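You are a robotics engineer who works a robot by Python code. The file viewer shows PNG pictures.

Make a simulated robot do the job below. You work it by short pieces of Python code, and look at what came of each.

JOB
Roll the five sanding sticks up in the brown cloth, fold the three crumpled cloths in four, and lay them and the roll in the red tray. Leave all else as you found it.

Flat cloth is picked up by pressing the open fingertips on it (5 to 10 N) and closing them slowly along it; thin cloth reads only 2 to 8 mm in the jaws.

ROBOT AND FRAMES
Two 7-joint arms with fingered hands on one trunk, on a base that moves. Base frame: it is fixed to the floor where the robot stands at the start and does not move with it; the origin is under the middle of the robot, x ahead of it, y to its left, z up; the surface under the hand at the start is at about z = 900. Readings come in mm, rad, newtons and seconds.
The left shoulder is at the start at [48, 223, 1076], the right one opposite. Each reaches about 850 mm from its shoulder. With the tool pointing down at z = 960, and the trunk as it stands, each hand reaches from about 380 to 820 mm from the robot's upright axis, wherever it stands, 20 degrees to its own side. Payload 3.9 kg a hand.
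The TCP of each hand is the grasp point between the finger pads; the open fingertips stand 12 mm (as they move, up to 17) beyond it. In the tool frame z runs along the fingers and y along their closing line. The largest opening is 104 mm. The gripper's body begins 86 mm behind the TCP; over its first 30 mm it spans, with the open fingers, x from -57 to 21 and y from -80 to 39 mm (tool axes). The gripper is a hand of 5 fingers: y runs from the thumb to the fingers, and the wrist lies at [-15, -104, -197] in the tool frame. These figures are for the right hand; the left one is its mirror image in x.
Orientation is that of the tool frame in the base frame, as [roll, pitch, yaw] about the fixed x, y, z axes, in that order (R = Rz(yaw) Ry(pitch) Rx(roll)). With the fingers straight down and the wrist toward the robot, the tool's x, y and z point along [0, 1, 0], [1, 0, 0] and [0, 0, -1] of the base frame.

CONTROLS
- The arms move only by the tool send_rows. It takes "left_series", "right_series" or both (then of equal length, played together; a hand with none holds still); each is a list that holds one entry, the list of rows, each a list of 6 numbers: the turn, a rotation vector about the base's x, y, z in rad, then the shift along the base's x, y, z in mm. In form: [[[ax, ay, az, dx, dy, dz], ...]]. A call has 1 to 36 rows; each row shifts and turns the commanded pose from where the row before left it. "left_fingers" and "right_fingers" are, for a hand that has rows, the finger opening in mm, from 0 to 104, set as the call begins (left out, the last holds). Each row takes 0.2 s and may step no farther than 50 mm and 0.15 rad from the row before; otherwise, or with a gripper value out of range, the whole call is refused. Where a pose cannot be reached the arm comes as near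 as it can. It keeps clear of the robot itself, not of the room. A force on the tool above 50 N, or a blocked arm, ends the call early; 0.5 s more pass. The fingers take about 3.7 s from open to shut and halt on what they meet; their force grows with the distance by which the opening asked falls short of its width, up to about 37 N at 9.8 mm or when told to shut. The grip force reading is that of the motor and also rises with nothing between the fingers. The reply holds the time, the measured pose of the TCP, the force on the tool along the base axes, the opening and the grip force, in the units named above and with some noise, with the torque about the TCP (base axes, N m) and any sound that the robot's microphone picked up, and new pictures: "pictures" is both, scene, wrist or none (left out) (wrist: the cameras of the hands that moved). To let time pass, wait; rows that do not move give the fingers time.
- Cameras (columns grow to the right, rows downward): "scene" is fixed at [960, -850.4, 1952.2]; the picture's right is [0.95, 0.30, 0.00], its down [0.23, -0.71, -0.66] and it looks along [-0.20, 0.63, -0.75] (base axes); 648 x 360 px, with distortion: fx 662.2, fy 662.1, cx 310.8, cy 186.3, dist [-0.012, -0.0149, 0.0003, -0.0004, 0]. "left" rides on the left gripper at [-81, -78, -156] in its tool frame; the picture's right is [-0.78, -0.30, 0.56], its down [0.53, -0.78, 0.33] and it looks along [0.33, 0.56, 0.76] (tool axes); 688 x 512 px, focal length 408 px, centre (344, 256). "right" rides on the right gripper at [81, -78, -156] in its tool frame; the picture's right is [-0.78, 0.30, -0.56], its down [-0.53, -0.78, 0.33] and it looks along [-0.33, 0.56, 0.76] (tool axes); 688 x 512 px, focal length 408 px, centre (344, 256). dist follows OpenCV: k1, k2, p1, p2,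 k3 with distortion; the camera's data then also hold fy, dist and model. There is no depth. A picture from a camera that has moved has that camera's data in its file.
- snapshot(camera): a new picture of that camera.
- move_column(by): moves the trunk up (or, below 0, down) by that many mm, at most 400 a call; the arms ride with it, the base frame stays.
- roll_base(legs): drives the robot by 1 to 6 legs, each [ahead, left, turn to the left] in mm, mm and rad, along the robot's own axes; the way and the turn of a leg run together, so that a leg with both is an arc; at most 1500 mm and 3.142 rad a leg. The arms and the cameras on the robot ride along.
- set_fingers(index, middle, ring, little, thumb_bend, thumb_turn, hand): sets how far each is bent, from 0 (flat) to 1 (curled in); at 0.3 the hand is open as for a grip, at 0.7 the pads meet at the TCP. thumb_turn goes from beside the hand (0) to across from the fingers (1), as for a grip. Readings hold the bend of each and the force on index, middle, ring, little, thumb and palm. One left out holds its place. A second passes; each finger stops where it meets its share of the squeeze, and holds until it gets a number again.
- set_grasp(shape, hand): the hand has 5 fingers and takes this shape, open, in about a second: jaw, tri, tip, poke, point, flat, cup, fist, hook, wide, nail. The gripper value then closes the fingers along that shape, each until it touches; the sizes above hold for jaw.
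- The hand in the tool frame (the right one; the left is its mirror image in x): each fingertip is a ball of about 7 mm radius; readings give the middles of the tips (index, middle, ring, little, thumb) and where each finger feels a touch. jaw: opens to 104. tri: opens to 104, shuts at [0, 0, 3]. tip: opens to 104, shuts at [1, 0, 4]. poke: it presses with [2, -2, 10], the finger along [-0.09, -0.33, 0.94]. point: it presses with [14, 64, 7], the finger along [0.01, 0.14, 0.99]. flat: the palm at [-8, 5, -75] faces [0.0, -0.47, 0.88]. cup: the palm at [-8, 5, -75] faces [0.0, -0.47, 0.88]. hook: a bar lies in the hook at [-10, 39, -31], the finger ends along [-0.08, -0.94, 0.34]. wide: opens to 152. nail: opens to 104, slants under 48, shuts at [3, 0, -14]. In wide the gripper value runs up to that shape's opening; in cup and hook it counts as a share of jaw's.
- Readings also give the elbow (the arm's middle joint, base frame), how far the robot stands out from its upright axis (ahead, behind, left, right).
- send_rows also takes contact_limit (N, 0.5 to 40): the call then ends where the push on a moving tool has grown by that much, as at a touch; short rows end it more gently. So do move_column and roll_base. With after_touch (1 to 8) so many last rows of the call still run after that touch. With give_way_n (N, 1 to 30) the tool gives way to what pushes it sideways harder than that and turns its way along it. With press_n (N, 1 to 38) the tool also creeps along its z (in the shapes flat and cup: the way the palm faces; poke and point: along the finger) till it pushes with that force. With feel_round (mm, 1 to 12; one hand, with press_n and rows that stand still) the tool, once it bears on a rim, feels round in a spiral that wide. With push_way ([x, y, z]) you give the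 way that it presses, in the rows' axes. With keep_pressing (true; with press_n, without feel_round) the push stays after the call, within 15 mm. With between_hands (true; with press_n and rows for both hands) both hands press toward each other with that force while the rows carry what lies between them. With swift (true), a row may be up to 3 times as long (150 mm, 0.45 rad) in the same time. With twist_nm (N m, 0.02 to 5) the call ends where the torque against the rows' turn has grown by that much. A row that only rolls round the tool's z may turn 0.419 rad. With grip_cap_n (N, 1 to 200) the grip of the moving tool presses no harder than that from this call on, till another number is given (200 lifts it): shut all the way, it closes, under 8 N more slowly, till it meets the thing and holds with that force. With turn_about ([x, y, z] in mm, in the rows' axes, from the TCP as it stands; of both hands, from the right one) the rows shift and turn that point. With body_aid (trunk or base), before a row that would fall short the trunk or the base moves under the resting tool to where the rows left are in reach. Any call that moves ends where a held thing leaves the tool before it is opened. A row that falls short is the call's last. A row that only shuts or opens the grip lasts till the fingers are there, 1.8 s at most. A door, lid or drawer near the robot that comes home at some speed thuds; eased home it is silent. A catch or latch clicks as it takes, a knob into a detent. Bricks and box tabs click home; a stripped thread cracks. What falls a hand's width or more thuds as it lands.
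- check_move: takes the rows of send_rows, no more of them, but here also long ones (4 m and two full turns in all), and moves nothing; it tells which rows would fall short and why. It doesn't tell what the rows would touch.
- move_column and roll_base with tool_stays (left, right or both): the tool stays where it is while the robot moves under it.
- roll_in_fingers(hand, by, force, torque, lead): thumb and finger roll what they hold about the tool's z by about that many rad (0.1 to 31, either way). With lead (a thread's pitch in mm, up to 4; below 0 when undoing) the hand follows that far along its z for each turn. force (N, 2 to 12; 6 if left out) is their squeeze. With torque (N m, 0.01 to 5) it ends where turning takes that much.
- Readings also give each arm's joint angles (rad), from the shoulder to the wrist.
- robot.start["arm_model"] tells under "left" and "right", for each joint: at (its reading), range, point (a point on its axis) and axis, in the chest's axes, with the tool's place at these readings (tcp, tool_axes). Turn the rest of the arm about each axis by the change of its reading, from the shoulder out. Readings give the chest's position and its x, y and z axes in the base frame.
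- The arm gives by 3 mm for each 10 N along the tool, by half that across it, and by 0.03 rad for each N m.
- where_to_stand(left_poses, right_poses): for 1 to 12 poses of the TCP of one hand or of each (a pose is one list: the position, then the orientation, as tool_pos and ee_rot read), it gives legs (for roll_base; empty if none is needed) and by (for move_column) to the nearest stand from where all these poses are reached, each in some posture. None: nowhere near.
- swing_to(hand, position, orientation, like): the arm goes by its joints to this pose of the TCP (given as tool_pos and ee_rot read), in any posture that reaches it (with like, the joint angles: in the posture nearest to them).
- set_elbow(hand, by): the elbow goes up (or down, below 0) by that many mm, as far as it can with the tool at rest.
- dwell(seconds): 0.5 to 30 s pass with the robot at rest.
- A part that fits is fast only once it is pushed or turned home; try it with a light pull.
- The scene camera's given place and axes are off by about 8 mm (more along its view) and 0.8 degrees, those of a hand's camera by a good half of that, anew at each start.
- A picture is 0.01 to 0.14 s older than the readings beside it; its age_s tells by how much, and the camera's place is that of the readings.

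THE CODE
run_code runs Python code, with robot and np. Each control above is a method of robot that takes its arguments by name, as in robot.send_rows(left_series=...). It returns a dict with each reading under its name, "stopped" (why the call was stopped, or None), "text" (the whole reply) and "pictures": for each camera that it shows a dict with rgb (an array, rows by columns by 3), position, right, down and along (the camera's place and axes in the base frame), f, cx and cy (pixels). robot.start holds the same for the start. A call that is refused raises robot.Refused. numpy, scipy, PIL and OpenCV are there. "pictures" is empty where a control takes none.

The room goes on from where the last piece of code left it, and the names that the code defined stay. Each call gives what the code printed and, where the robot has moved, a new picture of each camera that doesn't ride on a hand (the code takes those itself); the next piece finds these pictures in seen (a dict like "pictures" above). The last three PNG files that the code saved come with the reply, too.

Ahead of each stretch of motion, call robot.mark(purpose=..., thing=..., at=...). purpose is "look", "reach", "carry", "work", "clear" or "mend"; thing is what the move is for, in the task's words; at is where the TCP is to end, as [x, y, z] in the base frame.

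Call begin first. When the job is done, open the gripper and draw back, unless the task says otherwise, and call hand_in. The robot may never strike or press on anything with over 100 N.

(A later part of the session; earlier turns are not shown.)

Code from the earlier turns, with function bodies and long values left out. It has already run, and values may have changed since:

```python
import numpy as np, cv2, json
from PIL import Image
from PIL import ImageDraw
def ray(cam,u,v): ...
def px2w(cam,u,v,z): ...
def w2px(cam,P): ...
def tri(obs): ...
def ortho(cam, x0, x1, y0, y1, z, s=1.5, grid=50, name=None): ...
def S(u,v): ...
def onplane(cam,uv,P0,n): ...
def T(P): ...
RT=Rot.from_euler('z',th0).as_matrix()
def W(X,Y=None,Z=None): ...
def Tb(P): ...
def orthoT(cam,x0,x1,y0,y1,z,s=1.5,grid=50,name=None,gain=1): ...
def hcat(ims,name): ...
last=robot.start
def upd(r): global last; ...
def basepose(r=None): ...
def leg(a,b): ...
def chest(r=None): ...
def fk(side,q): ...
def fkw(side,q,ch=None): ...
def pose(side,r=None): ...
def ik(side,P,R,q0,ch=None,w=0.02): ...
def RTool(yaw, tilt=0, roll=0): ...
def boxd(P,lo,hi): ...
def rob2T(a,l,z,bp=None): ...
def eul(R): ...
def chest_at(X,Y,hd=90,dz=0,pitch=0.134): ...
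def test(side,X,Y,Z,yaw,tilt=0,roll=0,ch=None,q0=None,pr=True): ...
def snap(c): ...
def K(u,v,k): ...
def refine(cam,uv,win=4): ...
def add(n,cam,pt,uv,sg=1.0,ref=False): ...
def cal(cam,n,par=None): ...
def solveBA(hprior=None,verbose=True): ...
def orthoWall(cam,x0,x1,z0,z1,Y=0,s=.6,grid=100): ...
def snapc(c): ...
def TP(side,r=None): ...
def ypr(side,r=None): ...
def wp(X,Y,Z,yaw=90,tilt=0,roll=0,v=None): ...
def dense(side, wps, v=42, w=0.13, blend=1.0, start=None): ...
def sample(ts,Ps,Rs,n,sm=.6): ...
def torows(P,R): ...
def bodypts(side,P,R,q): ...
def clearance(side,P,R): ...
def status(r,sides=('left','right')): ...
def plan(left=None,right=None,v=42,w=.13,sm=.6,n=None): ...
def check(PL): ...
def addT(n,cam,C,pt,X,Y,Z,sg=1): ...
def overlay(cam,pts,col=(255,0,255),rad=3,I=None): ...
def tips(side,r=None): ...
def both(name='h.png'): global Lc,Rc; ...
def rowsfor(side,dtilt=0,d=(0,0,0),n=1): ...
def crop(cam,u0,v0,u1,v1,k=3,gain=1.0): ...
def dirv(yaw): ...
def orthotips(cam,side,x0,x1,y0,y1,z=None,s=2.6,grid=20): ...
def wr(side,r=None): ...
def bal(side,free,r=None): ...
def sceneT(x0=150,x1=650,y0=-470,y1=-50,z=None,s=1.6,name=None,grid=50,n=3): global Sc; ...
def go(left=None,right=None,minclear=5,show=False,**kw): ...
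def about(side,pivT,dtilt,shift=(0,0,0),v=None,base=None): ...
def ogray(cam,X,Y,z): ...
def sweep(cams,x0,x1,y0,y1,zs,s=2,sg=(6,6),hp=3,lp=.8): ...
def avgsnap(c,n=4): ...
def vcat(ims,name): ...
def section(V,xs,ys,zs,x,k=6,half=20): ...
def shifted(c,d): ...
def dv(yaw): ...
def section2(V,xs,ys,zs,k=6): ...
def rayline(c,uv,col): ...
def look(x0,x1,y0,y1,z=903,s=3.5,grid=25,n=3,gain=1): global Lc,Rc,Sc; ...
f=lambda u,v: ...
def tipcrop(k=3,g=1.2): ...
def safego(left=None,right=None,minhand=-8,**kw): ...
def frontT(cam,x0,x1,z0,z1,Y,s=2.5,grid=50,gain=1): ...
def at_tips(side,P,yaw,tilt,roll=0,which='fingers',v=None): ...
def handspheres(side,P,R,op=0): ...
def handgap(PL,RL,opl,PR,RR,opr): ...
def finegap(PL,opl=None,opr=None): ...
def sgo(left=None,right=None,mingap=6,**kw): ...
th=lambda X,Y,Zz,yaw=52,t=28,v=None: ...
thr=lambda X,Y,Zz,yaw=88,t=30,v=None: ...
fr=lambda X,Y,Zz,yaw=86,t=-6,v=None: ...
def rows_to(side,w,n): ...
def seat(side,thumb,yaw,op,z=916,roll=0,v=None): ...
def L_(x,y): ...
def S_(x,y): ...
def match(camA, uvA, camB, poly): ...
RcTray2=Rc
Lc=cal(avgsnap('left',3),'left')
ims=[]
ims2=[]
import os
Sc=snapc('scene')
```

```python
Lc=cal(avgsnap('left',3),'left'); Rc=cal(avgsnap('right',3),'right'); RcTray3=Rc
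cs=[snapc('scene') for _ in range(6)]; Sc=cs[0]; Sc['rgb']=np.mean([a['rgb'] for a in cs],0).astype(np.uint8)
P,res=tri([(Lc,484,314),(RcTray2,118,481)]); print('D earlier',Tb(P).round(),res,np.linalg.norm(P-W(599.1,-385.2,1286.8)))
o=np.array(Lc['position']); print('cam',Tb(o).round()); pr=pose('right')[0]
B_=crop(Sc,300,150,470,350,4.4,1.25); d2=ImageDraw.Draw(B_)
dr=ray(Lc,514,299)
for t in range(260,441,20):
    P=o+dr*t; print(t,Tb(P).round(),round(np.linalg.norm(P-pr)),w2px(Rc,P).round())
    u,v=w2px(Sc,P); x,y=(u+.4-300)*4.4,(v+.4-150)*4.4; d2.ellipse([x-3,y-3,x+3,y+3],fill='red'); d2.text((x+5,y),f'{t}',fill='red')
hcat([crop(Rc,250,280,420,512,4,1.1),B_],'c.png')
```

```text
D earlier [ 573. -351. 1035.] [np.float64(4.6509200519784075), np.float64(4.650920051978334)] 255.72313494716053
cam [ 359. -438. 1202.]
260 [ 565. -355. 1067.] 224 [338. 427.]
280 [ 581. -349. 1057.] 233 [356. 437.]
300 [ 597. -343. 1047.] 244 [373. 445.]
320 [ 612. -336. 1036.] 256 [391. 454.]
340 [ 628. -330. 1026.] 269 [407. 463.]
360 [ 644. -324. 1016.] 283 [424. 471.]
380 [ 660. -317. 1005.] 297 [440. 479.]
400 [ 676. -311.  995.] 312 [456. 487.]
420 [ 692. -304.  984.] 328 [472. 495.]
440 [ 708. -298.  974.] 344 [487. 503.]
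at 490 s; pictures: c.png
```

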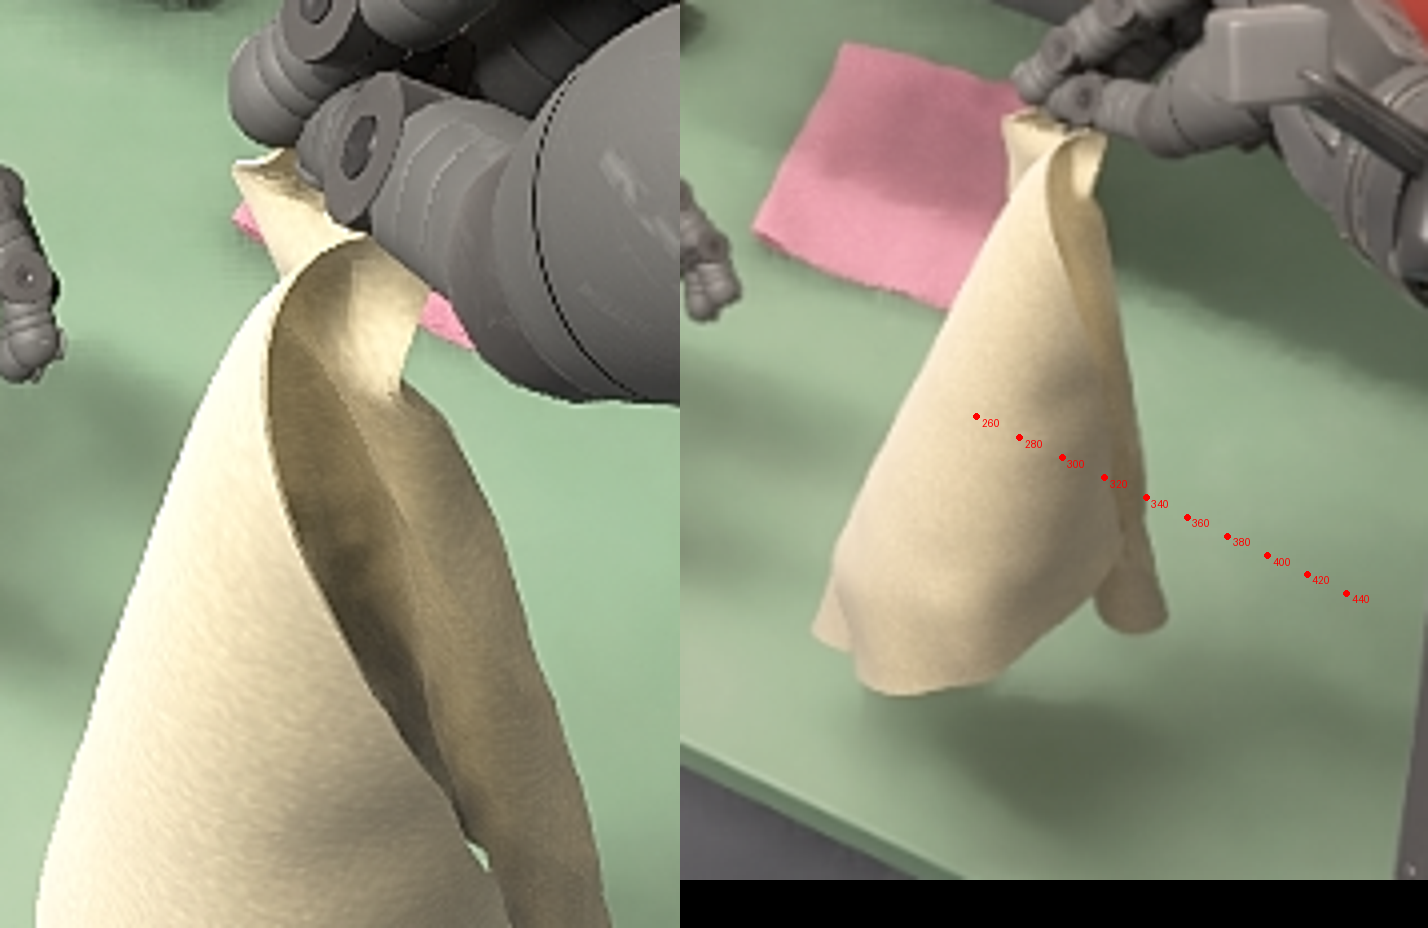

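```python
Lc1=Lc
path=[wp(490,-322,1064,78,0,-60),wp(535,-312,1064,68,0,-60)]
go(left=path,dry=True)
robot.mark(purpose='reach',thing='yellow cloth',at=W(600,-338,1052).tolist())
r=sgo(left=path,lf=40,v=26,w=.10)
Lc=cal(avgsnap('left',2),'left'); Lc=cal(avgsnap('left',3),'left'); Rc=cal(avgsnap('right',3),'right')
hcat([Image.fromarray(Lc['rgb']),Image.fromarray(Rc['rgb'])],'h.png')
crop(Lc,270,200,640,512,3.4,0.9).save('c.png')
```

```text
left rows 6 near {} ikerr 0.0 q [ 1.55  0.08 -1.05  1.16 -1.6   0.84 -2.24]
hands apart (202, 'cam', 'knuck', 5)
every row is in reach
left fingertips at the last pose, as now bent (base frame): [[859.0, -142.0, 1070.0], [851.0, -137.0, 1055.0], [785.0, -131.0, 1070.0], [774.0, -126.0, 1064.0], [828.0, -180.0, 1063.0]]
left T [ 534.6 -312.4 1064. ] ypr [ 68.1   0.1 -59.9] F [-0.8, 0.1, -1.5] w 38.5 g 0.1 ff [0.1, 0.0, 0.0, 0.0, 0.0, 0.1]
t 492.0 stopped None ["left joints allow a turn about the tool's z of: [0.349, -1.222]"]
at 492 s; pictures: scene, h.png, c.png
```

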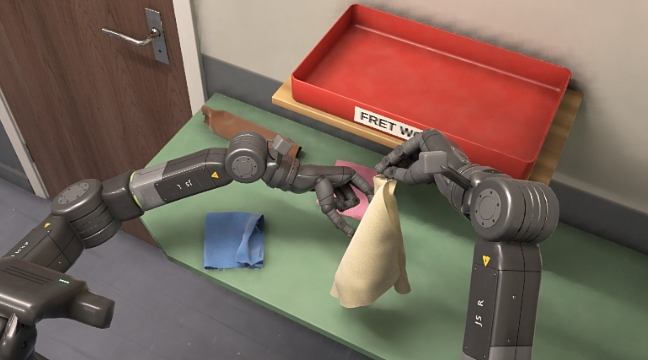

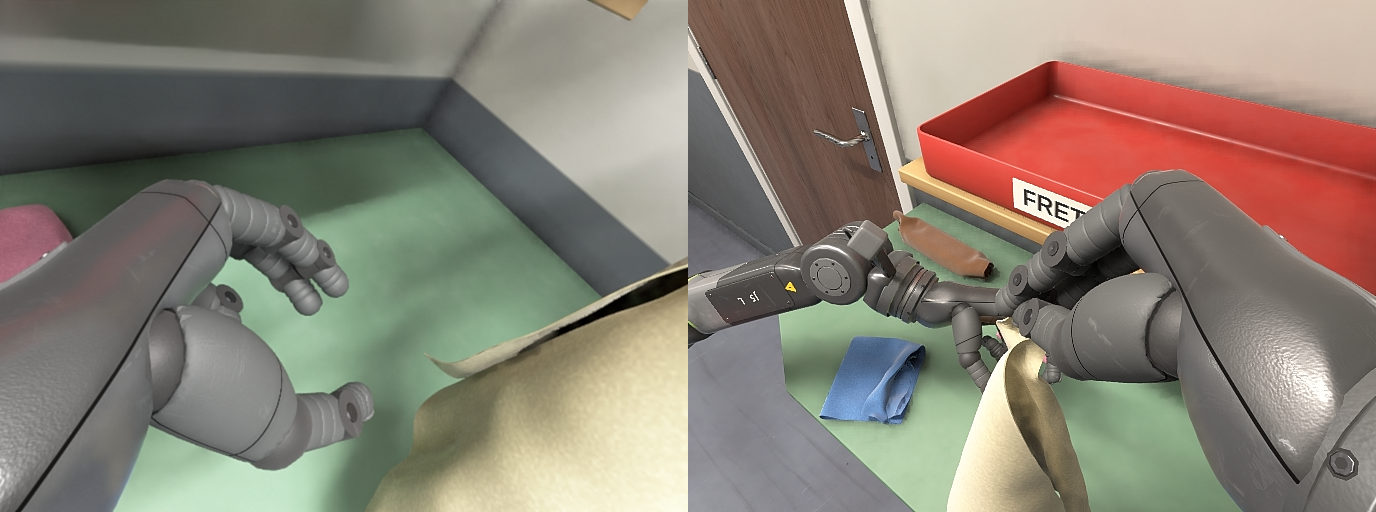

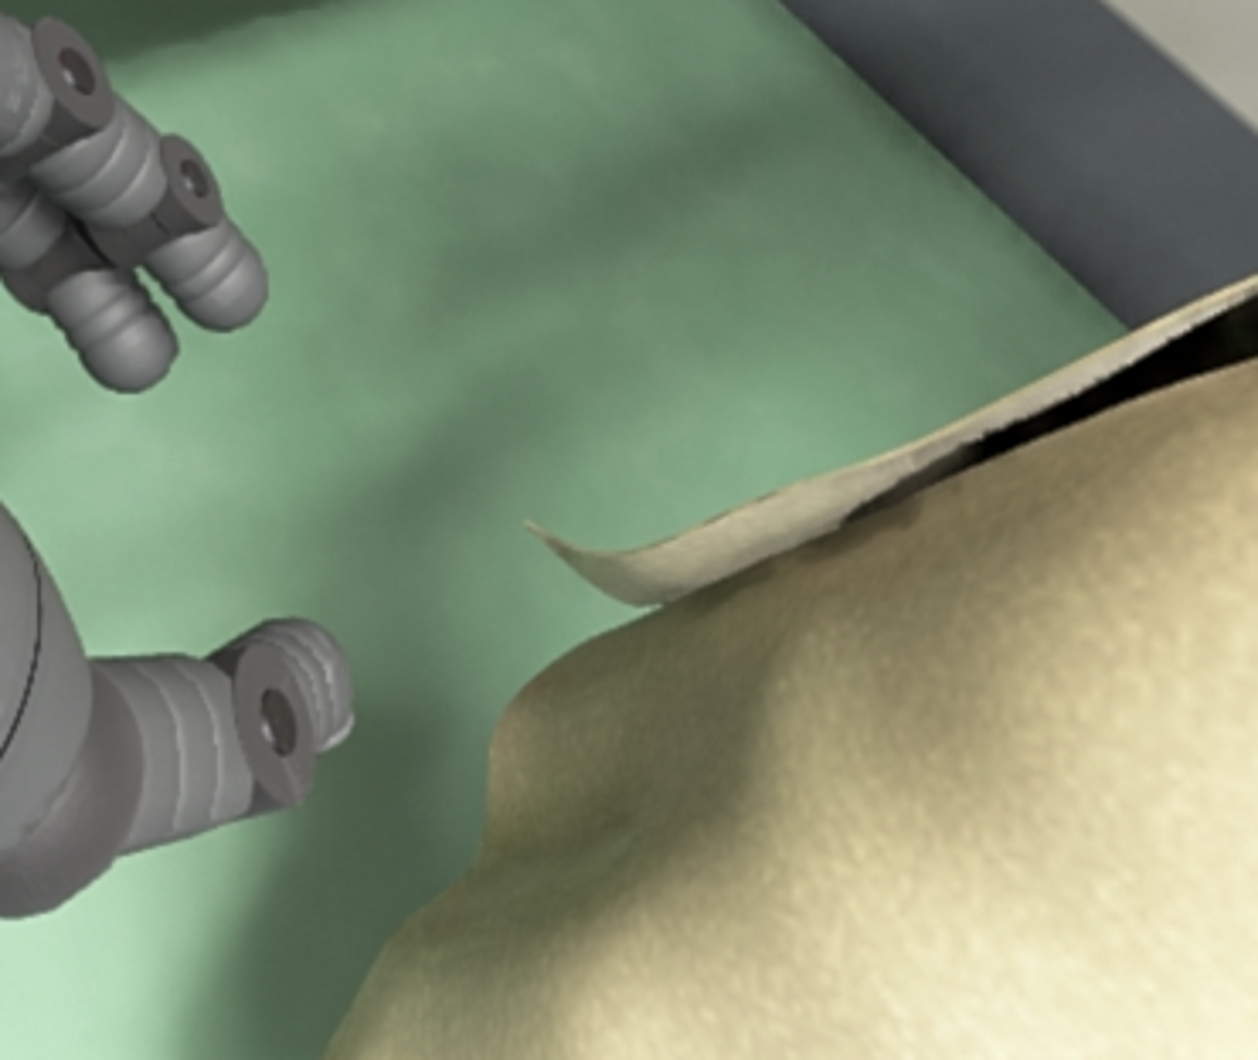

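```python
def L2(x,y): return (270+x/3.4-.35,200+y/3.4-.35)
def L1(x,y): return (380+x/2.8-.32,200+y/2.8-.32)
P,res=tri([(Lc1,*L1(373,278)),(Lc,*L2(526,522))]); print('D',Tb(P).round(1),res,np.linalg.norm(P-pose('right')[0]))
up1=[L1(373,278),L1(400,279),L1(430,270),L1(520,220),L1(640,160),L1(861,30)]
for p in [(600,553),(660,545),(760,497),(900,445)]: print('up',match(Lc,L2(*p),Lc1,up1)[:2])
lo1=[L1(373,278),L1(410,325),L1(440,360)]
for p in [(570,568),(610,595),(645,605)]: print('low',match(Lc,L2(*p),Lc1,lo1)[:2])
print(Tb(tips('left')).round(1), Tb(np.array(Lc['position'])))
```

```text
D [ 600.6 -340.8 1043.7] [np.float64(0.3904441248911834), np.float64(0.3904441248913899)] 247.51900948777265
up (np.float64(0.01425752234178104), array([ 589.14187925, -351.73537541, 1063.29839786]))
up (np.float64(0.03690663885374475), array([ 583.90178853, -355.6455785 , 1077.86734074]))
up (np.float64(0.02843636056954986), array([ 584.40815825, -358.42626505, 1095.74659058]))
up (np.float64(0.17914772982076402), array([ 582.73823569, -362.91390533, 1117.25990934]))
low (np.float64(0.03634074393358974), array([ 602.81333008, -350.93731988, 1043.04932493]))
low (np.float64(0.04071285535596246), array([ 608.3885075 , -358.2222699 , 1040.72499782]))
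low (np.float64(1.071056600726834), array([ 613.1381671 , -362.49371656, 1039.57656369]))
[[ 552.4 -290.3 1070.4]
 [ 544.4 -286.5 1053.9]
 [ 476.4 -297.  1069.6]
 [ 465.  -293.4 1064. ]
 [ 526.1 -339.4 1062.3]] [ 431.31806742 -348.77410249 1212.80400557]
at 492 s; pictures: none, as the robot has not moved
```

```python
for nm,c,f,pts in [('v1',Lc1,L1,[(300,488),(400,420),(470,360),(530,295),(620,245),(760,165)]),('v2',Lc,L2,[(510,705),(580,645),(660,605),(800,540),(900,495),(1000,455),(1150,395)])]:
    for z in (1057,1075):
        print(nm,z,[tuple(Tb(px2w(c,*f(*p),z)).round()[:2].astype(int).tolist()) for p in pts])
def S3(x,y): return (300+(x-680)/4.4-.4,150+y/4.4-.4)
for z in (1057,): print('sc',[tuple(Tb(px2w(Sc,*S3(*p),z)).round()[:2].astype(int).tolist()) for p in [(835,550),(870,470),(910,390),(950,310)]])
```

```text
v1 1057 [(525, -392), (561, -382), (594, -371), (632, -356), (688, -342), (813, -311)]
v1 1075 [(504, -398), (536, -389), (565, -380), (598, -366), (648, -354), (757, -327)]
v2 1057 [(563, -359), (580, -360), (599, -363), (635, -371), (666, -377), (701, -386), (766, -401)]
v2 1075 [(548, -358), (563, -358), (579, -361), (612, -368), (639, -374), (670, -382), (727, -395)]
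sc [(542, -428), (538, -390), (534, -349), (531, -306)]
at 492 s; pictures: none, as the robot has not moved
```

```python
path=[wp(570,-335,1062,68,0,-60),wp(604,-344,1058,68,0,-60)]
r=sgo(left=path,v=14,w=.10)
Lc=cal(avgsnap('left',2),'left'); Lc=cal(avgsnap('left',3),'left'); Rc=cal(avgsnap('right',3),'right')
hcat([crop(Lc,250,220,520,480,3.6,1.0),crop(Rc,230,280,460,512,3.6,1.1)],'c.png')
print(Tb(tips('left')).round(1))
```

```text
left T [ 603.9 -343.5 1057.9] ypr [ 68.1  -0.3 -60.1] F [-0.5, -0.1, -1.0] w 38.5 g 0.1 ff [0.0, 0.0, 0.0, 0.0, 0.1, 0.1]
t 494.1 stopped None ["left joints allow a turn about the tool's z of: [0.524, -1.047]"]
[[ 621.7 -321.5 1064.2]
 [ 613.6 -317.8 1047.6]
 [ 545.7 -328.1 1063.3]
 [ 534.3 -324.6 1057.7]
 [ 595.3 -370.6 1056.4]]
at 495 s; pictures: scene, c.png
```

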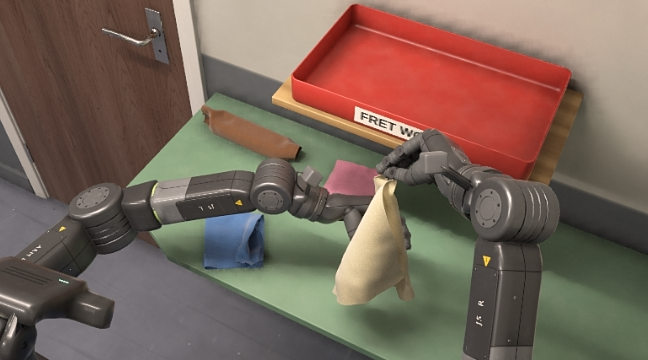

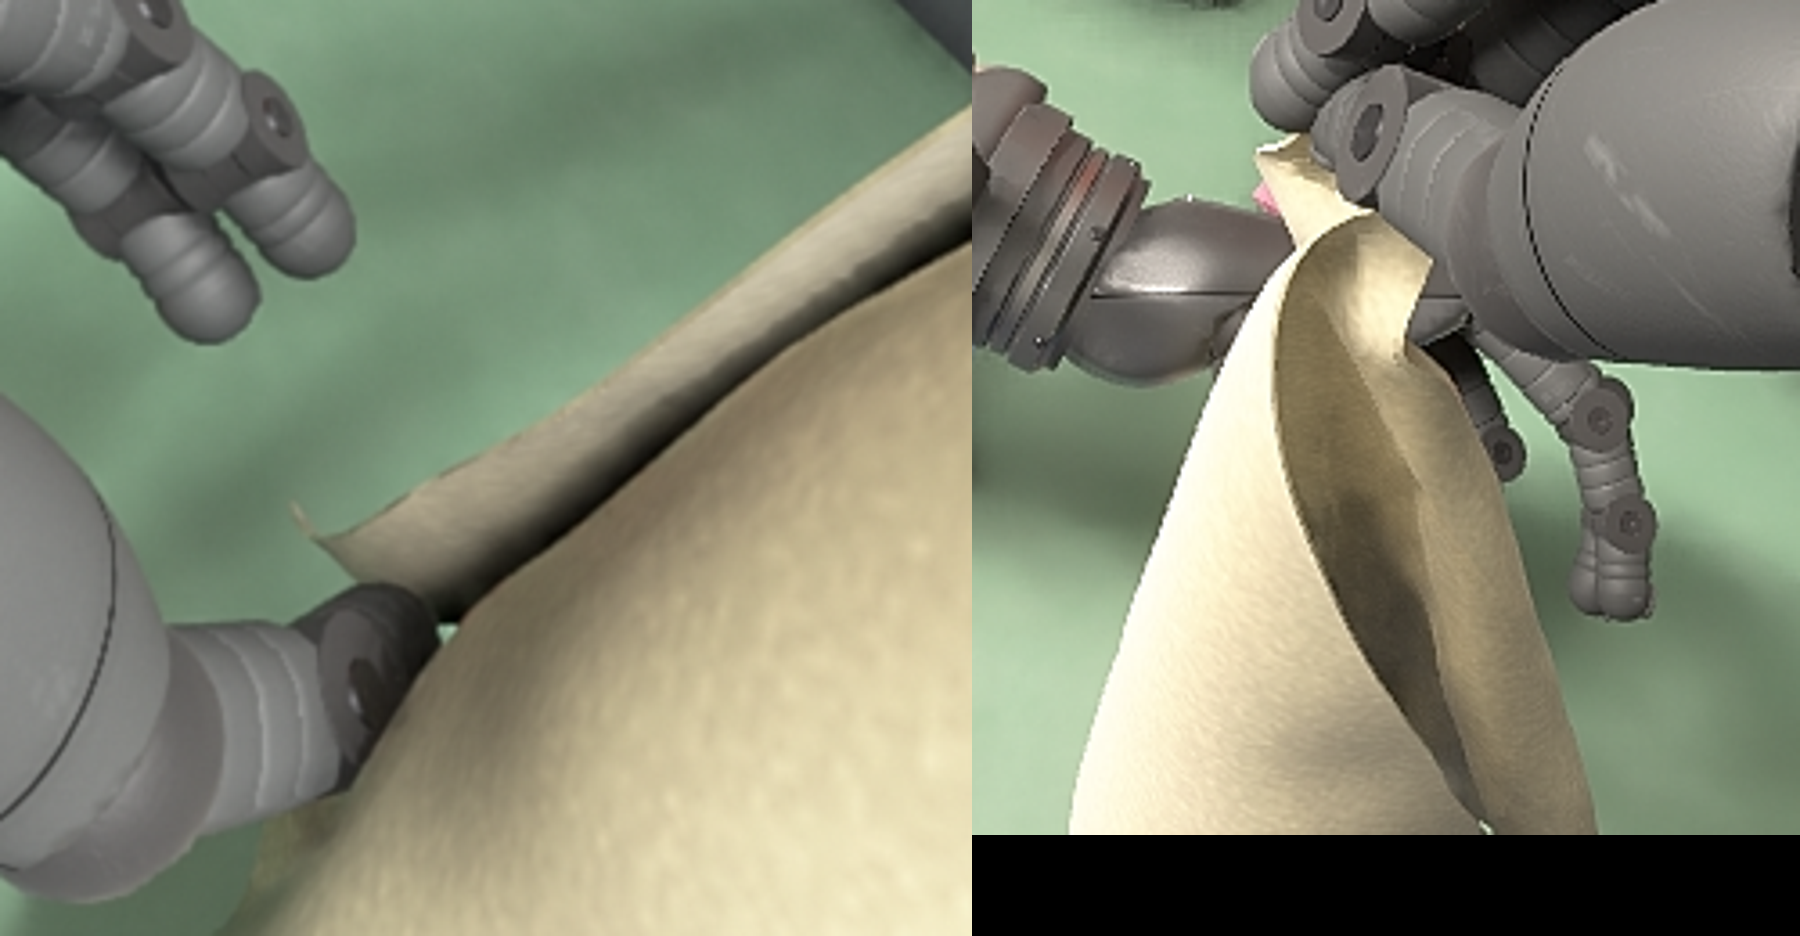

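```python
def L3(x,y): return (250+x/3.6-.36,220+y/3.6-.36)
for p,z in [((296,500),1044),((330,540),1058),((330,540),1052),((400,495),1075),((450,620),1040),((500,445),1095)]: print(p,z,Tb(px2w(Lc,*L3(*p),z)).round(1))
print('thumb px',(np.array(w2px(Lc,tips('left')[4]))-[250,220])*3.6,'TCP px',(np.array(w2px(Lc,pose('left')[0]))-[250,220])*3.6)
```

```text
(296, 500) 1044 [ 613.8 -349.2 1044. ]
(330, 540) 1058 [ 604.7 -358.  1058. ]
(330, 540) 1052 [ 608.8 -357.1 1052. ]
(400, 495) 1075 [ 603.9 -360.5 1075. ]
(450, 620) 1040 [ 625.3 -372.9 1040. ]
(500, 445) 1095 [ 602.2 -364.6 1095. ]
thumb px [332.52754873 674.06543696] TCP px [253.68056151 445.01641823]
at 495 s; pictures: none, as the robot has not moved
```

```python
r=sgo(left=[wp(622,-343,1058,68,0,-60)],v=8,w=.10,n=4)
Lc=cal(avgsnap('left',2),'left'); Lc=cal(avgsnap('left',3),'left')
crop(Lc,250,220,520,480,3.6,1.0).save('c.png')
print(Tb(tips('left')).round(1))
```

```text
left T [ 622.6 -343.1 1058.2] ypr [ 68.    0.4 -60.1] F [-1.0, -0.2, -1.1] w 38.5 g 0.1 ff [0.0, 0.0, 0.1, 0.0, 0.1, 0.1]
t 496.1 stopped None ["left joints allow a turn about the tool's z of: [0.349, -0.873]"]
[[ 640.5 -321.1 1064.8]
 [ 632.5 -317.3 1048.2]
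 [ 564.4 -327.6 1063.6]
 [ 553.1 -324.  1057.9]
 [ 614.  -370.2 1056.4]]
at 497 s; pictures: scene, c.png
```

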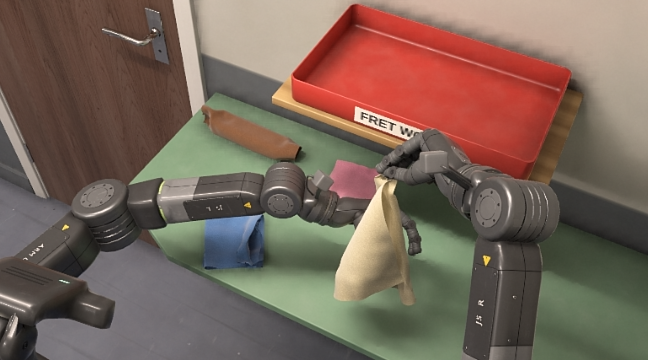

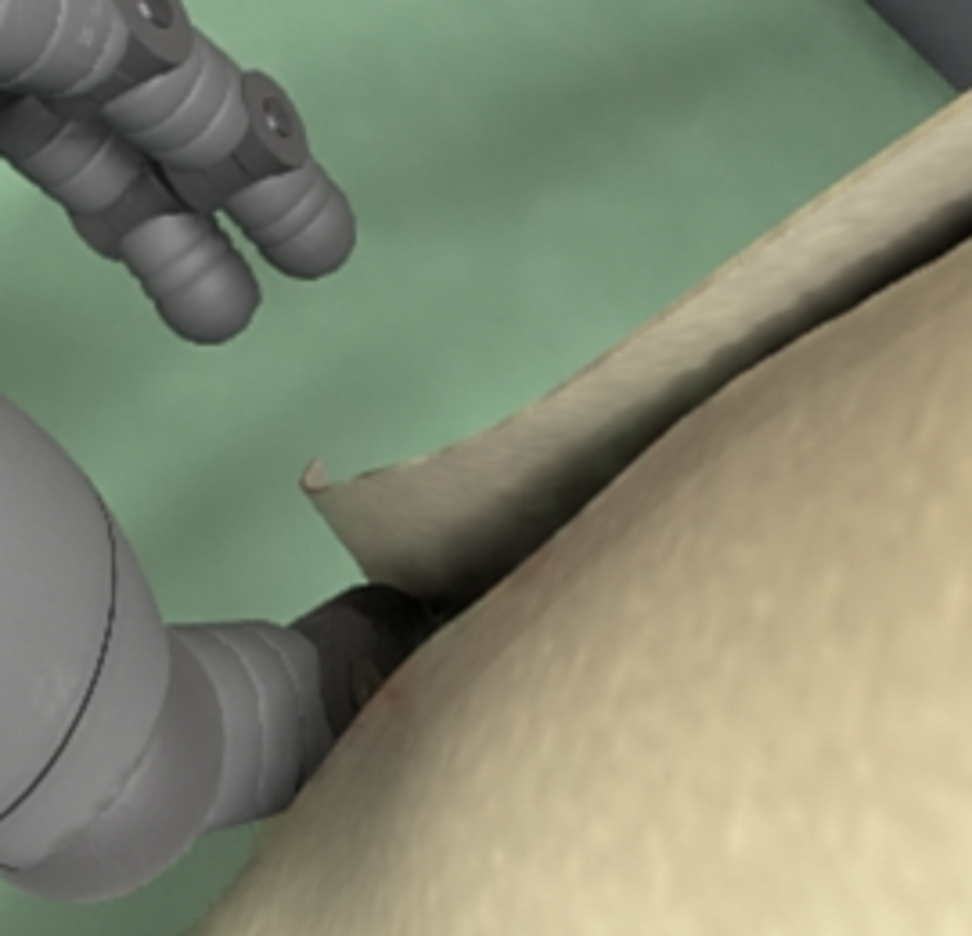

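```python
for d,yaw,roll in [((-45,-45),42,-60),((-45,-45),45,-55),((-60,-50),40,-60),((-60,-50),40,-70)]:
    Lw=at_tips('left',(612+d[0],-369+d[1],1056),yaw,0,roll,'thumb'); Rw=wp(595+d[0],-385+d[1],1287,108,12,40)
    print(d,yaw,roll,Tb(Lw[0]).round()); go(left=[Lw],right=[Rw],dry=True)
```

```text
(-45, -45) 42 -60 [ 587. -393. 1058.]
left rows 6 near {} ikerr 0.0 q [ 1.59 -0.1  -1.06  0.92 -1.17  1.05 -2.76]
right rows 6 near {} ikerr 0.0 q [ 2.39  1.03 -1.44  1.49 -0.91  1.25 -2.59]
hands apart (131, 'cam', 'knuck', 3)
every row is in reach
left fingertips at the last pose, as now bent (base frame): [[902.0, -240.0, 1063.0], [897.0, -232.0, 1048.0], [837.0, -199.0, 1064.0], [830.0, -190.0, 1058.0], [852.0, -264.0, 1056.0]]
right fingertips at the last pose, as now bent (base frame): [[819.0, -273.0, 1292.0], [837.0, -277.0, 1278.0], [895.0, -280.0, 1319.0], [907.0, -279.0, 1315.0], [829.0, -272.0, 1290.0]]
(-45, -45) 45 -55 [ 586. -393. 1058.]
left rows 6 near {} ikerr 0.0 q [ 1.63 -0.07 -1.13  1.   -1.23  1.   -2.67]
right rows 6 near {} ikerr 0.0 q [ 2.39  1.03 -1.44  1.49 -0.91  1.25 -2.59]
hands apart (119, 'cam', 'knuck', 4)
every row is in reach
left fingertips at the last pose, as now bent (base frame): [[900.0, -238.0, 1063.0], [895.0, -229.0, 1048.0], [834.0, -201.0, 1069.0], [827.0, -191.0, 1064.0], [852.0, -264.0, 1056.0]]
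right fingertips at the last pose, as now bent (base frame): [[819.0, -273.0, 1292.0], [837.0, -277.0, 1278.0], [895.0, -280.0, 1319.0], [907.0, -279.0, 1315.0], [829.0, -272.0, 1290.0]]
(-60, -50) 40 -60 [ 572. -399. 1058.]
left rows 6 near {} ikerr 0.0 q [ 1.58 -0.07 -1.05  0.96 -1.15  1.09 -2.78]
right rows 6 near {} ikerr 0.0 q [ 2.4   1.03 -1.44  1.53 -0.92  1.23 -2.55]
hands apart (130, 'cam', 'knuck', 4)
every row is in reach
left fingertips at the last pose, as now bent (base frame): [[887.0, -244.0, 1063.0], [882.0, -236.0, 1048.0], [824.0, -201.0, 1064.0], [817.0, -191.0, 1058.0], [836.0, -266.0, 1056.0]]
right fingertips at the last pose, as now bent (base frame): [[803.0, -275.0, 1292.0], [821.0, -279.0, 1278.0], [879.0, -282.0, 1319.0], [891.0, -281.0, 1315.0], [813.0, -275.0, 1290.0]]
(-60, -50) 40 -70 [ 572. -399. 1057.]
left rows 7 near {} ikerr 0.0 q [ 1.5  -0.08 -0.99  0.94 -1.08  1.08 -2.8 ]
right rows 7 near {} ikerr 0.0 q [ 2.4   1.03 -1.44  1.53 -0.92  1.23 -2.55]
hands apart (137, 'cam', 'knuck', 0)
every row is in reach
left fingertips at the last pose, as now bent (base frame): [[886.0, -243.0, 1064.0], [883.0, -237.0, 1048.0], [823.0, -201.0, 1053.0], [818.0, -192.0, 1045.0], [836.0, -266.0, 1056.0]]
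right fingertips at the last pose, as now bent (base frame): [[803.0, -275.0, 1292.0], [821.0, -279.0, 1278.0], [879.0, -281.0, 1320.0], [891.0, -281.0, 1315.0], [813.0, -274.0, 1290.0]]
at 497 s; pictures: scene
```

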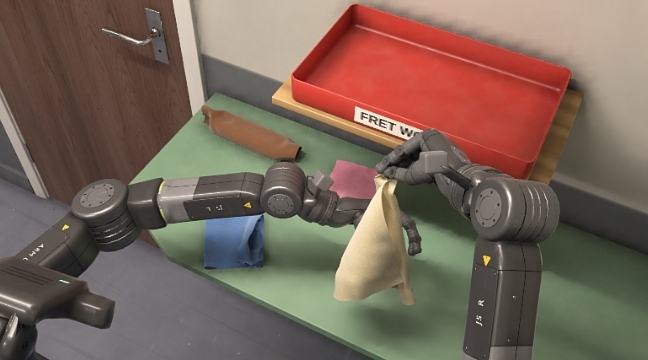

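```python
d=(-45,-45)
Lw=at_tips('left',(612+d[0],-368+d[1],1056),40,0,-60,'thumb'); Rw=wp(595+d[0],-385+d[1],1287,108,12,40)
r=sgo(left=[Lw],right=[Rw],n=9)
r=upd(robot.dwell(seconds=1.0))
Lc=cal(avgsnap('left',2),'left'); Lc=cal(avgsnap('left',3),'left'); Rc=cal(avgsnap('right',2),'right')
hcat([crop(Lc,250,220,520,480,3.6,1.0),crop(Rc,230,280,460,512,3.6,1.1)],'c.png')
print(Tb(tips('left')).round(1))
```

```text
left T [ 587.3 -393.3 1058. ] ypr [ 40.1  -0.3 -60. ] F [-0.5, -0.1, -1.0] w 38.5 g 0.1 ff [0.0, 0.0, 0.0, 0.0, 0.1, 0.0]
right T [ 550.4 -430.6 1286.5] ypr [108.2  11.9  39.9] F [0.0, 0.1, 0.4] w 0.0 g 22.0 ff [0.1, 0.1, 0.1, 0.0, 0.1, 0.0]
t 499.1 stopped None ["left joints allow a turn about the tool's z of: [0.0, -0.873]", "right joints allow a turn about the tool's z of: [1.745, -0.349]"]
[[ 613.4 -382.  1064.1]
 [ 607.9 -374.9 1047.5]
 [ 543.1 -352.2 1063.4]
 [ 534.6 -343.8 1057.8]
 [ 567.1 -413.1 1056.3]]
at 501 s; pictures: scene, c.png
```

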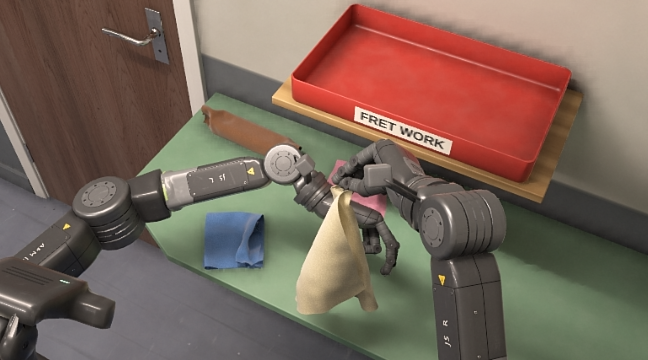

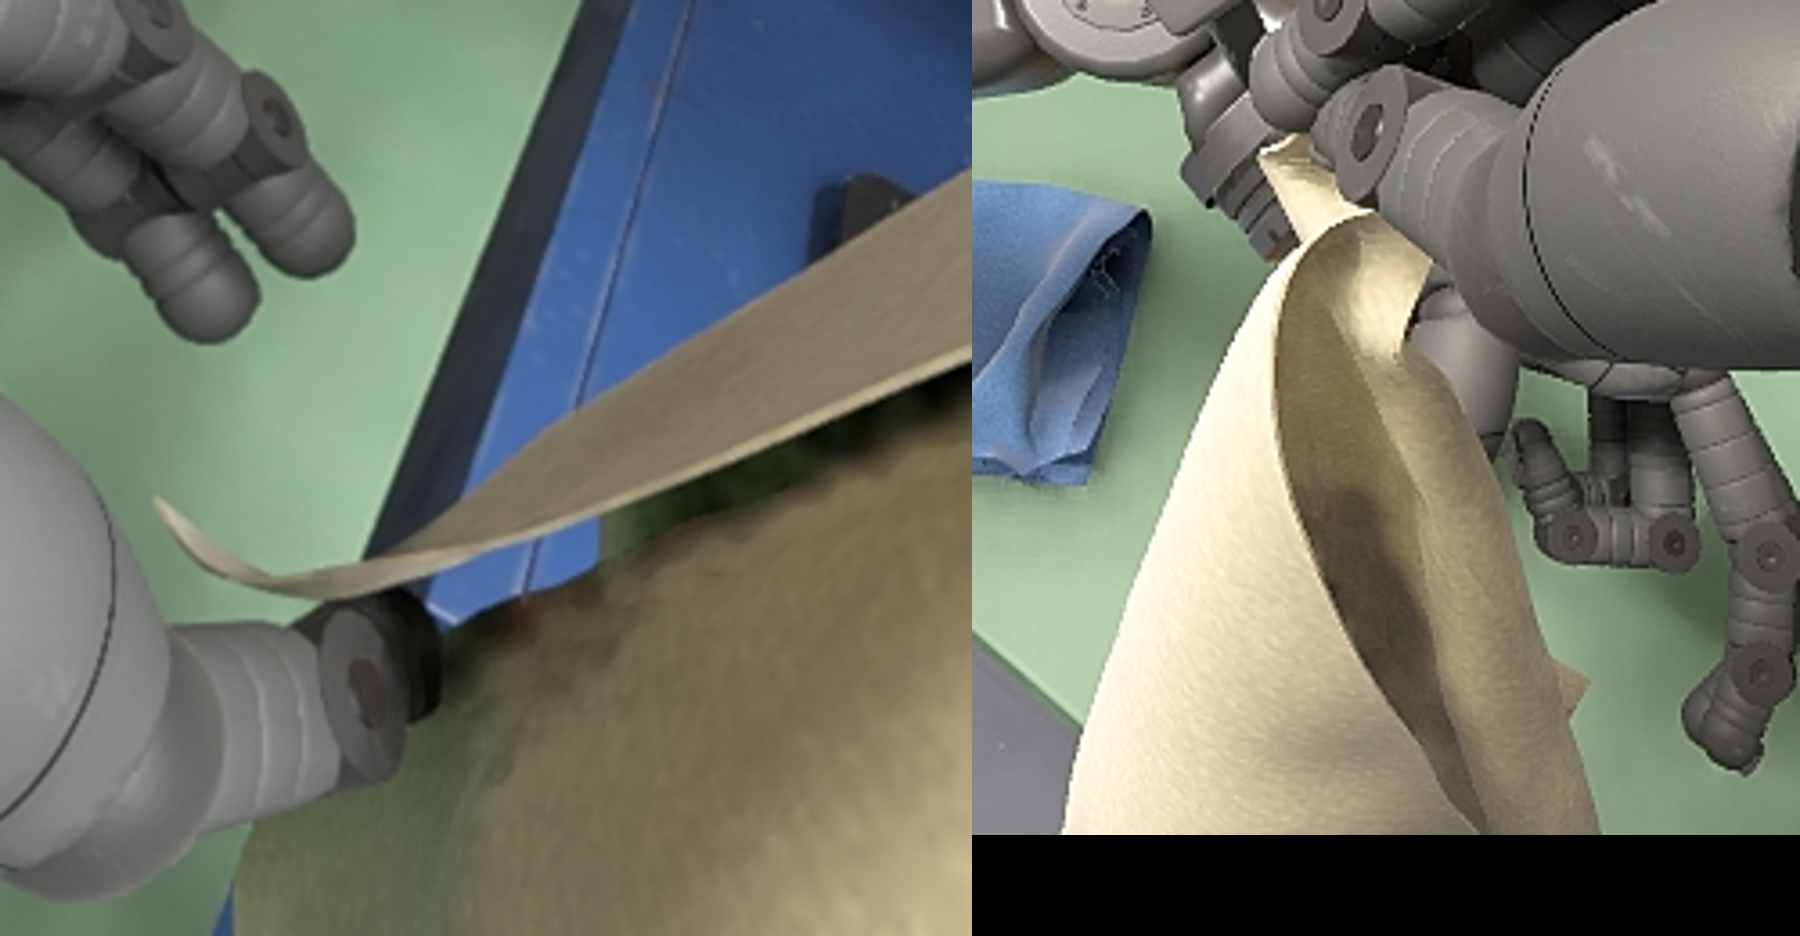

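```python
P,res=tri([(Lc,*L3(157,497)),(Rc,401.9,468.8)]); print('D',Tb(P).round(1),res,np.linalg.norm(P-pose('right')[0]))
p,R=pose('left'); print('in tool',(R.T@(P-p)).round(1))
for q,z in [((280,582),1062),((400,552),1075),((330,600),1041),((440,565),1040)]:
    Q=px2w(Lc,*L3(*q),z); print(q,Tb(Q).round(1),(R.T@(Q-p)).round(1))
print(last['left_fingertips'])
```

```text
D [ 583.8 -387.1 1041.4] [np.float64(1.5468998061328858), np.float64(1.5468998061327073)] 250.9519051086539
in tool [17.6  1.3  2.3]
(280, 582) [ 570.5 -401.3 1062. ] [ -1.3 -18.1  -6. ]
(400, 552) [ 573.1 -409.6 1075. ] [-16.5 -21.6  -5.6]
(330, 600) [ 585.1 -412.  1041. ] [  8.1 -13.7  19.7]
(440, 565) [ 599.3 -424.5 1040. ] [ -0.4 -11.   36.4]
[[-9.7, 27.1, 4.0], [9.1, 27.6, 4.6], [25.1, -7.4, -54.5], [35.9, -8.4, -62.0], [0.3, -28.3, 2.7]]
at 501 s; pictures: none, as the robot has not moved
```

```python
p,R=pose('left'); dT=RT.T@(R@np.array([1,-15,5.]))
r=upd(robot.send_rows(left_series=[rowsfor('left',0,dT,7)+[[0.]*6]*2],left_fingers=0,grip_cap_n=22)); status(r,['left'])
Lc=cal(avgsnap('left',2),'left'); Lc=cal(avgsnap('left',3),'left'); Rc=cal(avgsnap('right',2),'right')
hcat([crop(Lc,250,220,520,480,3.6,1.0),crop(Rc,230,280,460,512,3.6,1.1)],'c.png')
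```

```text
left T [ 578.2 -405.3 1054.1] ypr [ 40.2  -0.3 -60. ] F [-0.4, 0.0, -1.0] w 0.0 g 15.3 ff [0.1, 0.0, 0.1, 0.1, 0.0, 0.0]
t 502.8 stopped None ["left joints allow a turn about the tool's z of: [0.175, -1.047]"]
at 505 s; pictures: scene, c.png
```

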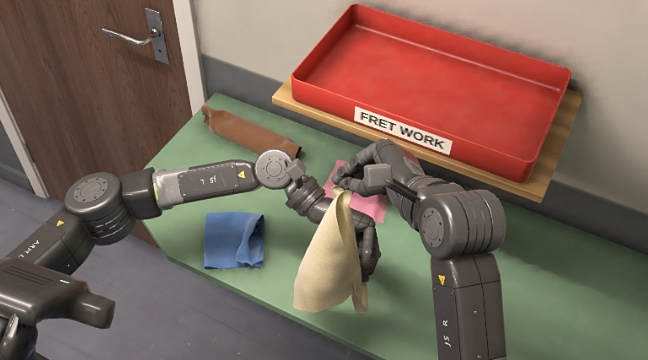

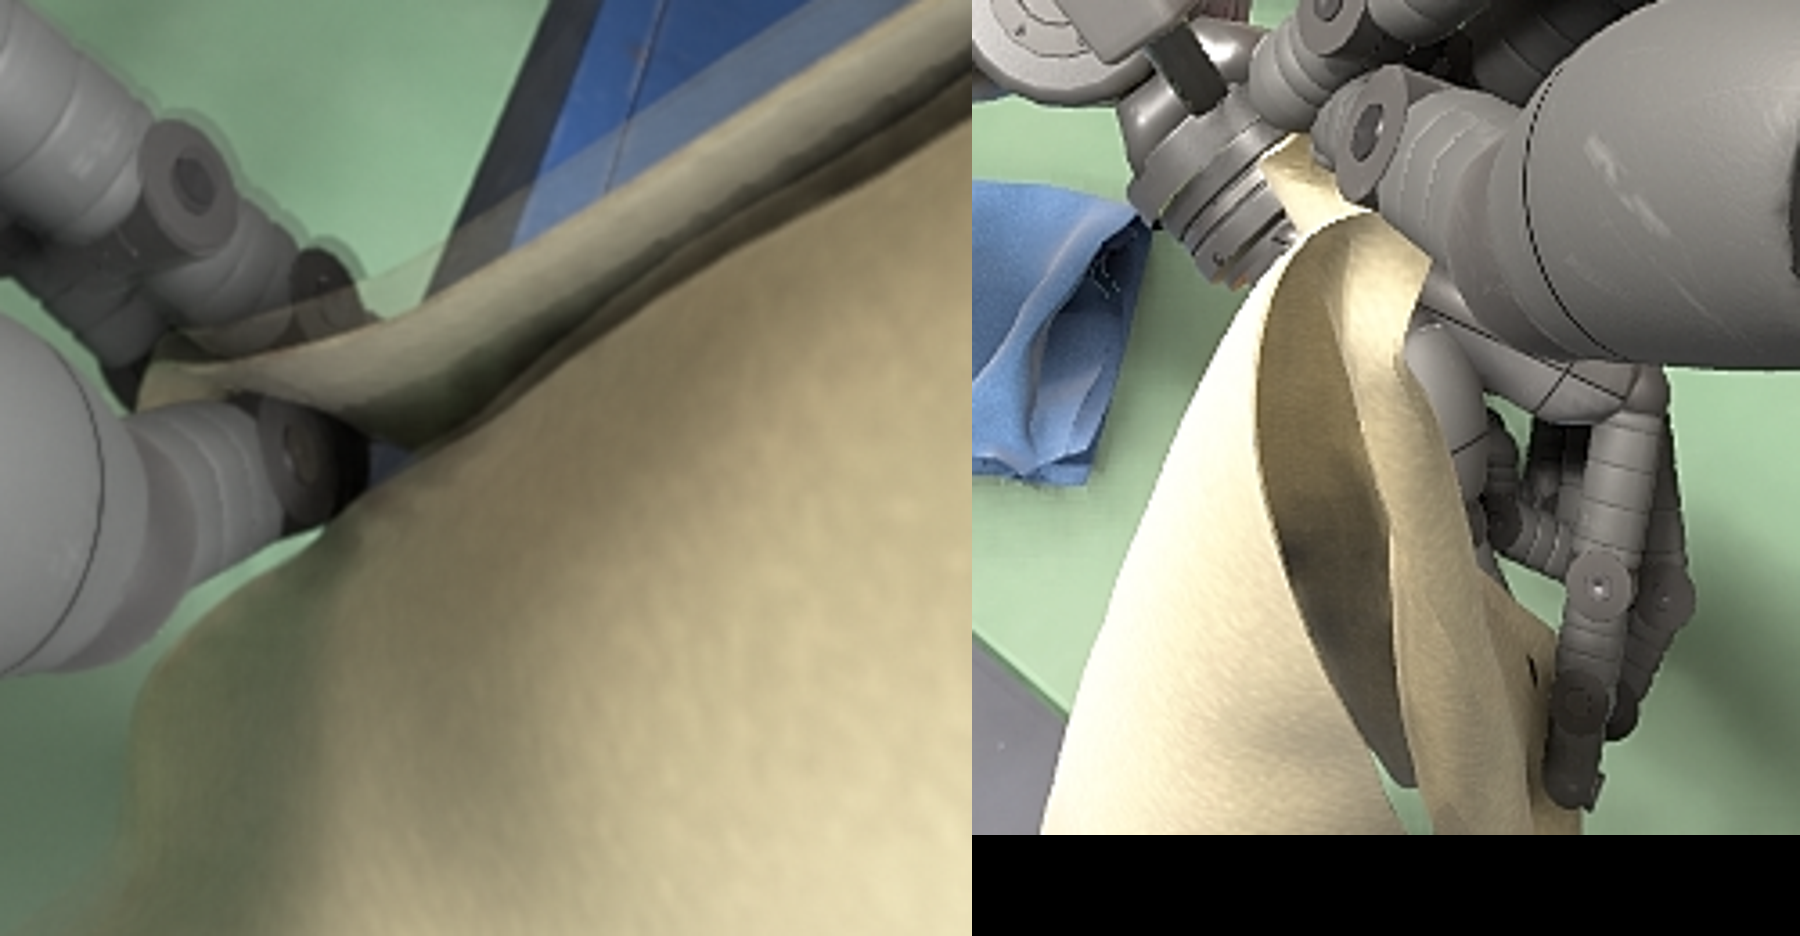

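```python
pL=[wp(520,-398,1085,52,3,-55),wp(452,-425,1145,72,12,-38),wp(420,-480,1185,88,22,-14)]
pR=[wp(572,-438,1285,106,13,37),wp(618,-455,1262,101,17,27),wp(643,-480,1185,94,22,14)]
go(left=pL,right=pR,dry=True)
PL=plan(pL,pR,26,.10)
print([round(float(np.linalg.norm(a-b))) for a,b in zip(PL['left'][0],PL['right'][0])])
print(finegap(PL))
def planp(pL,pR,n,sm=.6): return plan(pL,pR,42,.13,sm,n)
```

```text
left rows 13 near {} ikerr 0.0 q [ 2.92  0.22 -1.91  1.94 -1.54  1.01 -1.31]
right rows 13 near {'wallbox': (19, 'elbow', 13)} ikerr 0.0 q [ 2.51  1.44 -1.49  2.1  -1.47  1.3  -2.4 ]
hands apart (94, 'cam', 'cam', 12)
every row is in reach
left fingertips at the last pose, as now bent (base frame): [[705.0, -299.0, 1184.0], [687.0, -296.0, 1181.0], [650.0, -317.0, 1236.0], [637.0, -316.0, 1239.0], [694.0, -302.0, 1181.0]]
right fingertips at the last pose, as now bent (base frame): [[901.0, -335.0, 1186.0], [921.0, -345.0, 1179.0], [950.0, -373.0, 1237.0], [963.0, -377.0, 1238.0], [911.0, -338.0, 1188.0]]
[235, 233, 224, 213, 206, 200, 197, 197, 199, 201, 201, 202, 206, 211, 218, 222, 223]
(91.7, (np.int64(14), np.int64(4)), 0)
at 505 s; pictures: scene
```

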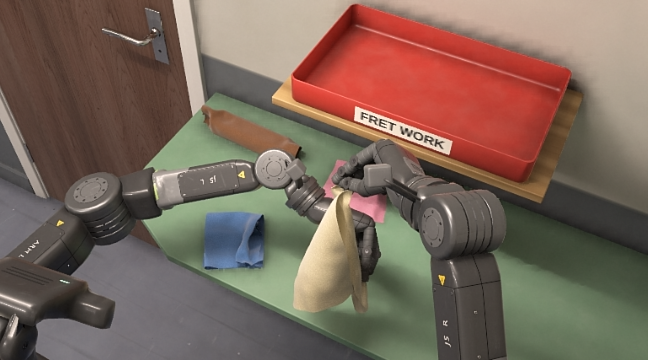

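```python
pL=[wp(515,-398,1082,52,3,-55),wp(445,-425,1142,72,12,-38),wp(418,-476,1185,88,22,-14)]
pR=[wp(572,-438,1285,106,13,37),wp(618,-455,1262,100,17,25),wp(641,-476,1185,92,22,10)]
robot.mark(purpose='work',thing='yellow cloth',at=W(418,-476,1185).tolist())
r=sgo(left=pL,right=pR,v=26,w=.10)
both(); both()
Sc=snapc('scene')
crop(Sc,220,170,480,360,5,1.15).save('c.png')
```

```text
left T [ 417.3 -476.7 1184.4] ypr [ 87.7  21.7 -13.8] F [-0.8, 1.0, -1.0] w 0.0 g 21.6 ff [0.0, 0.1, 0.0, 0.0, 0.0, 0.1]
right T [ 640.5 -477.  1185.5] ypr [92.2 22.2 10.1] F [-0.1, 0.4, 0.0] w 0.0 g 22.3 ff [0.1, 0.0, 0.0, 0.0, 0.0, 0.0]
t 509.5 stopped None ["left joints allow a turn about the tool's z of: [1.222, -5.061]", "right joints allow a turn about the tool's z of: [4.014, -0.349]"]
at 510 s; pictures: scene, h.png, c.png
```

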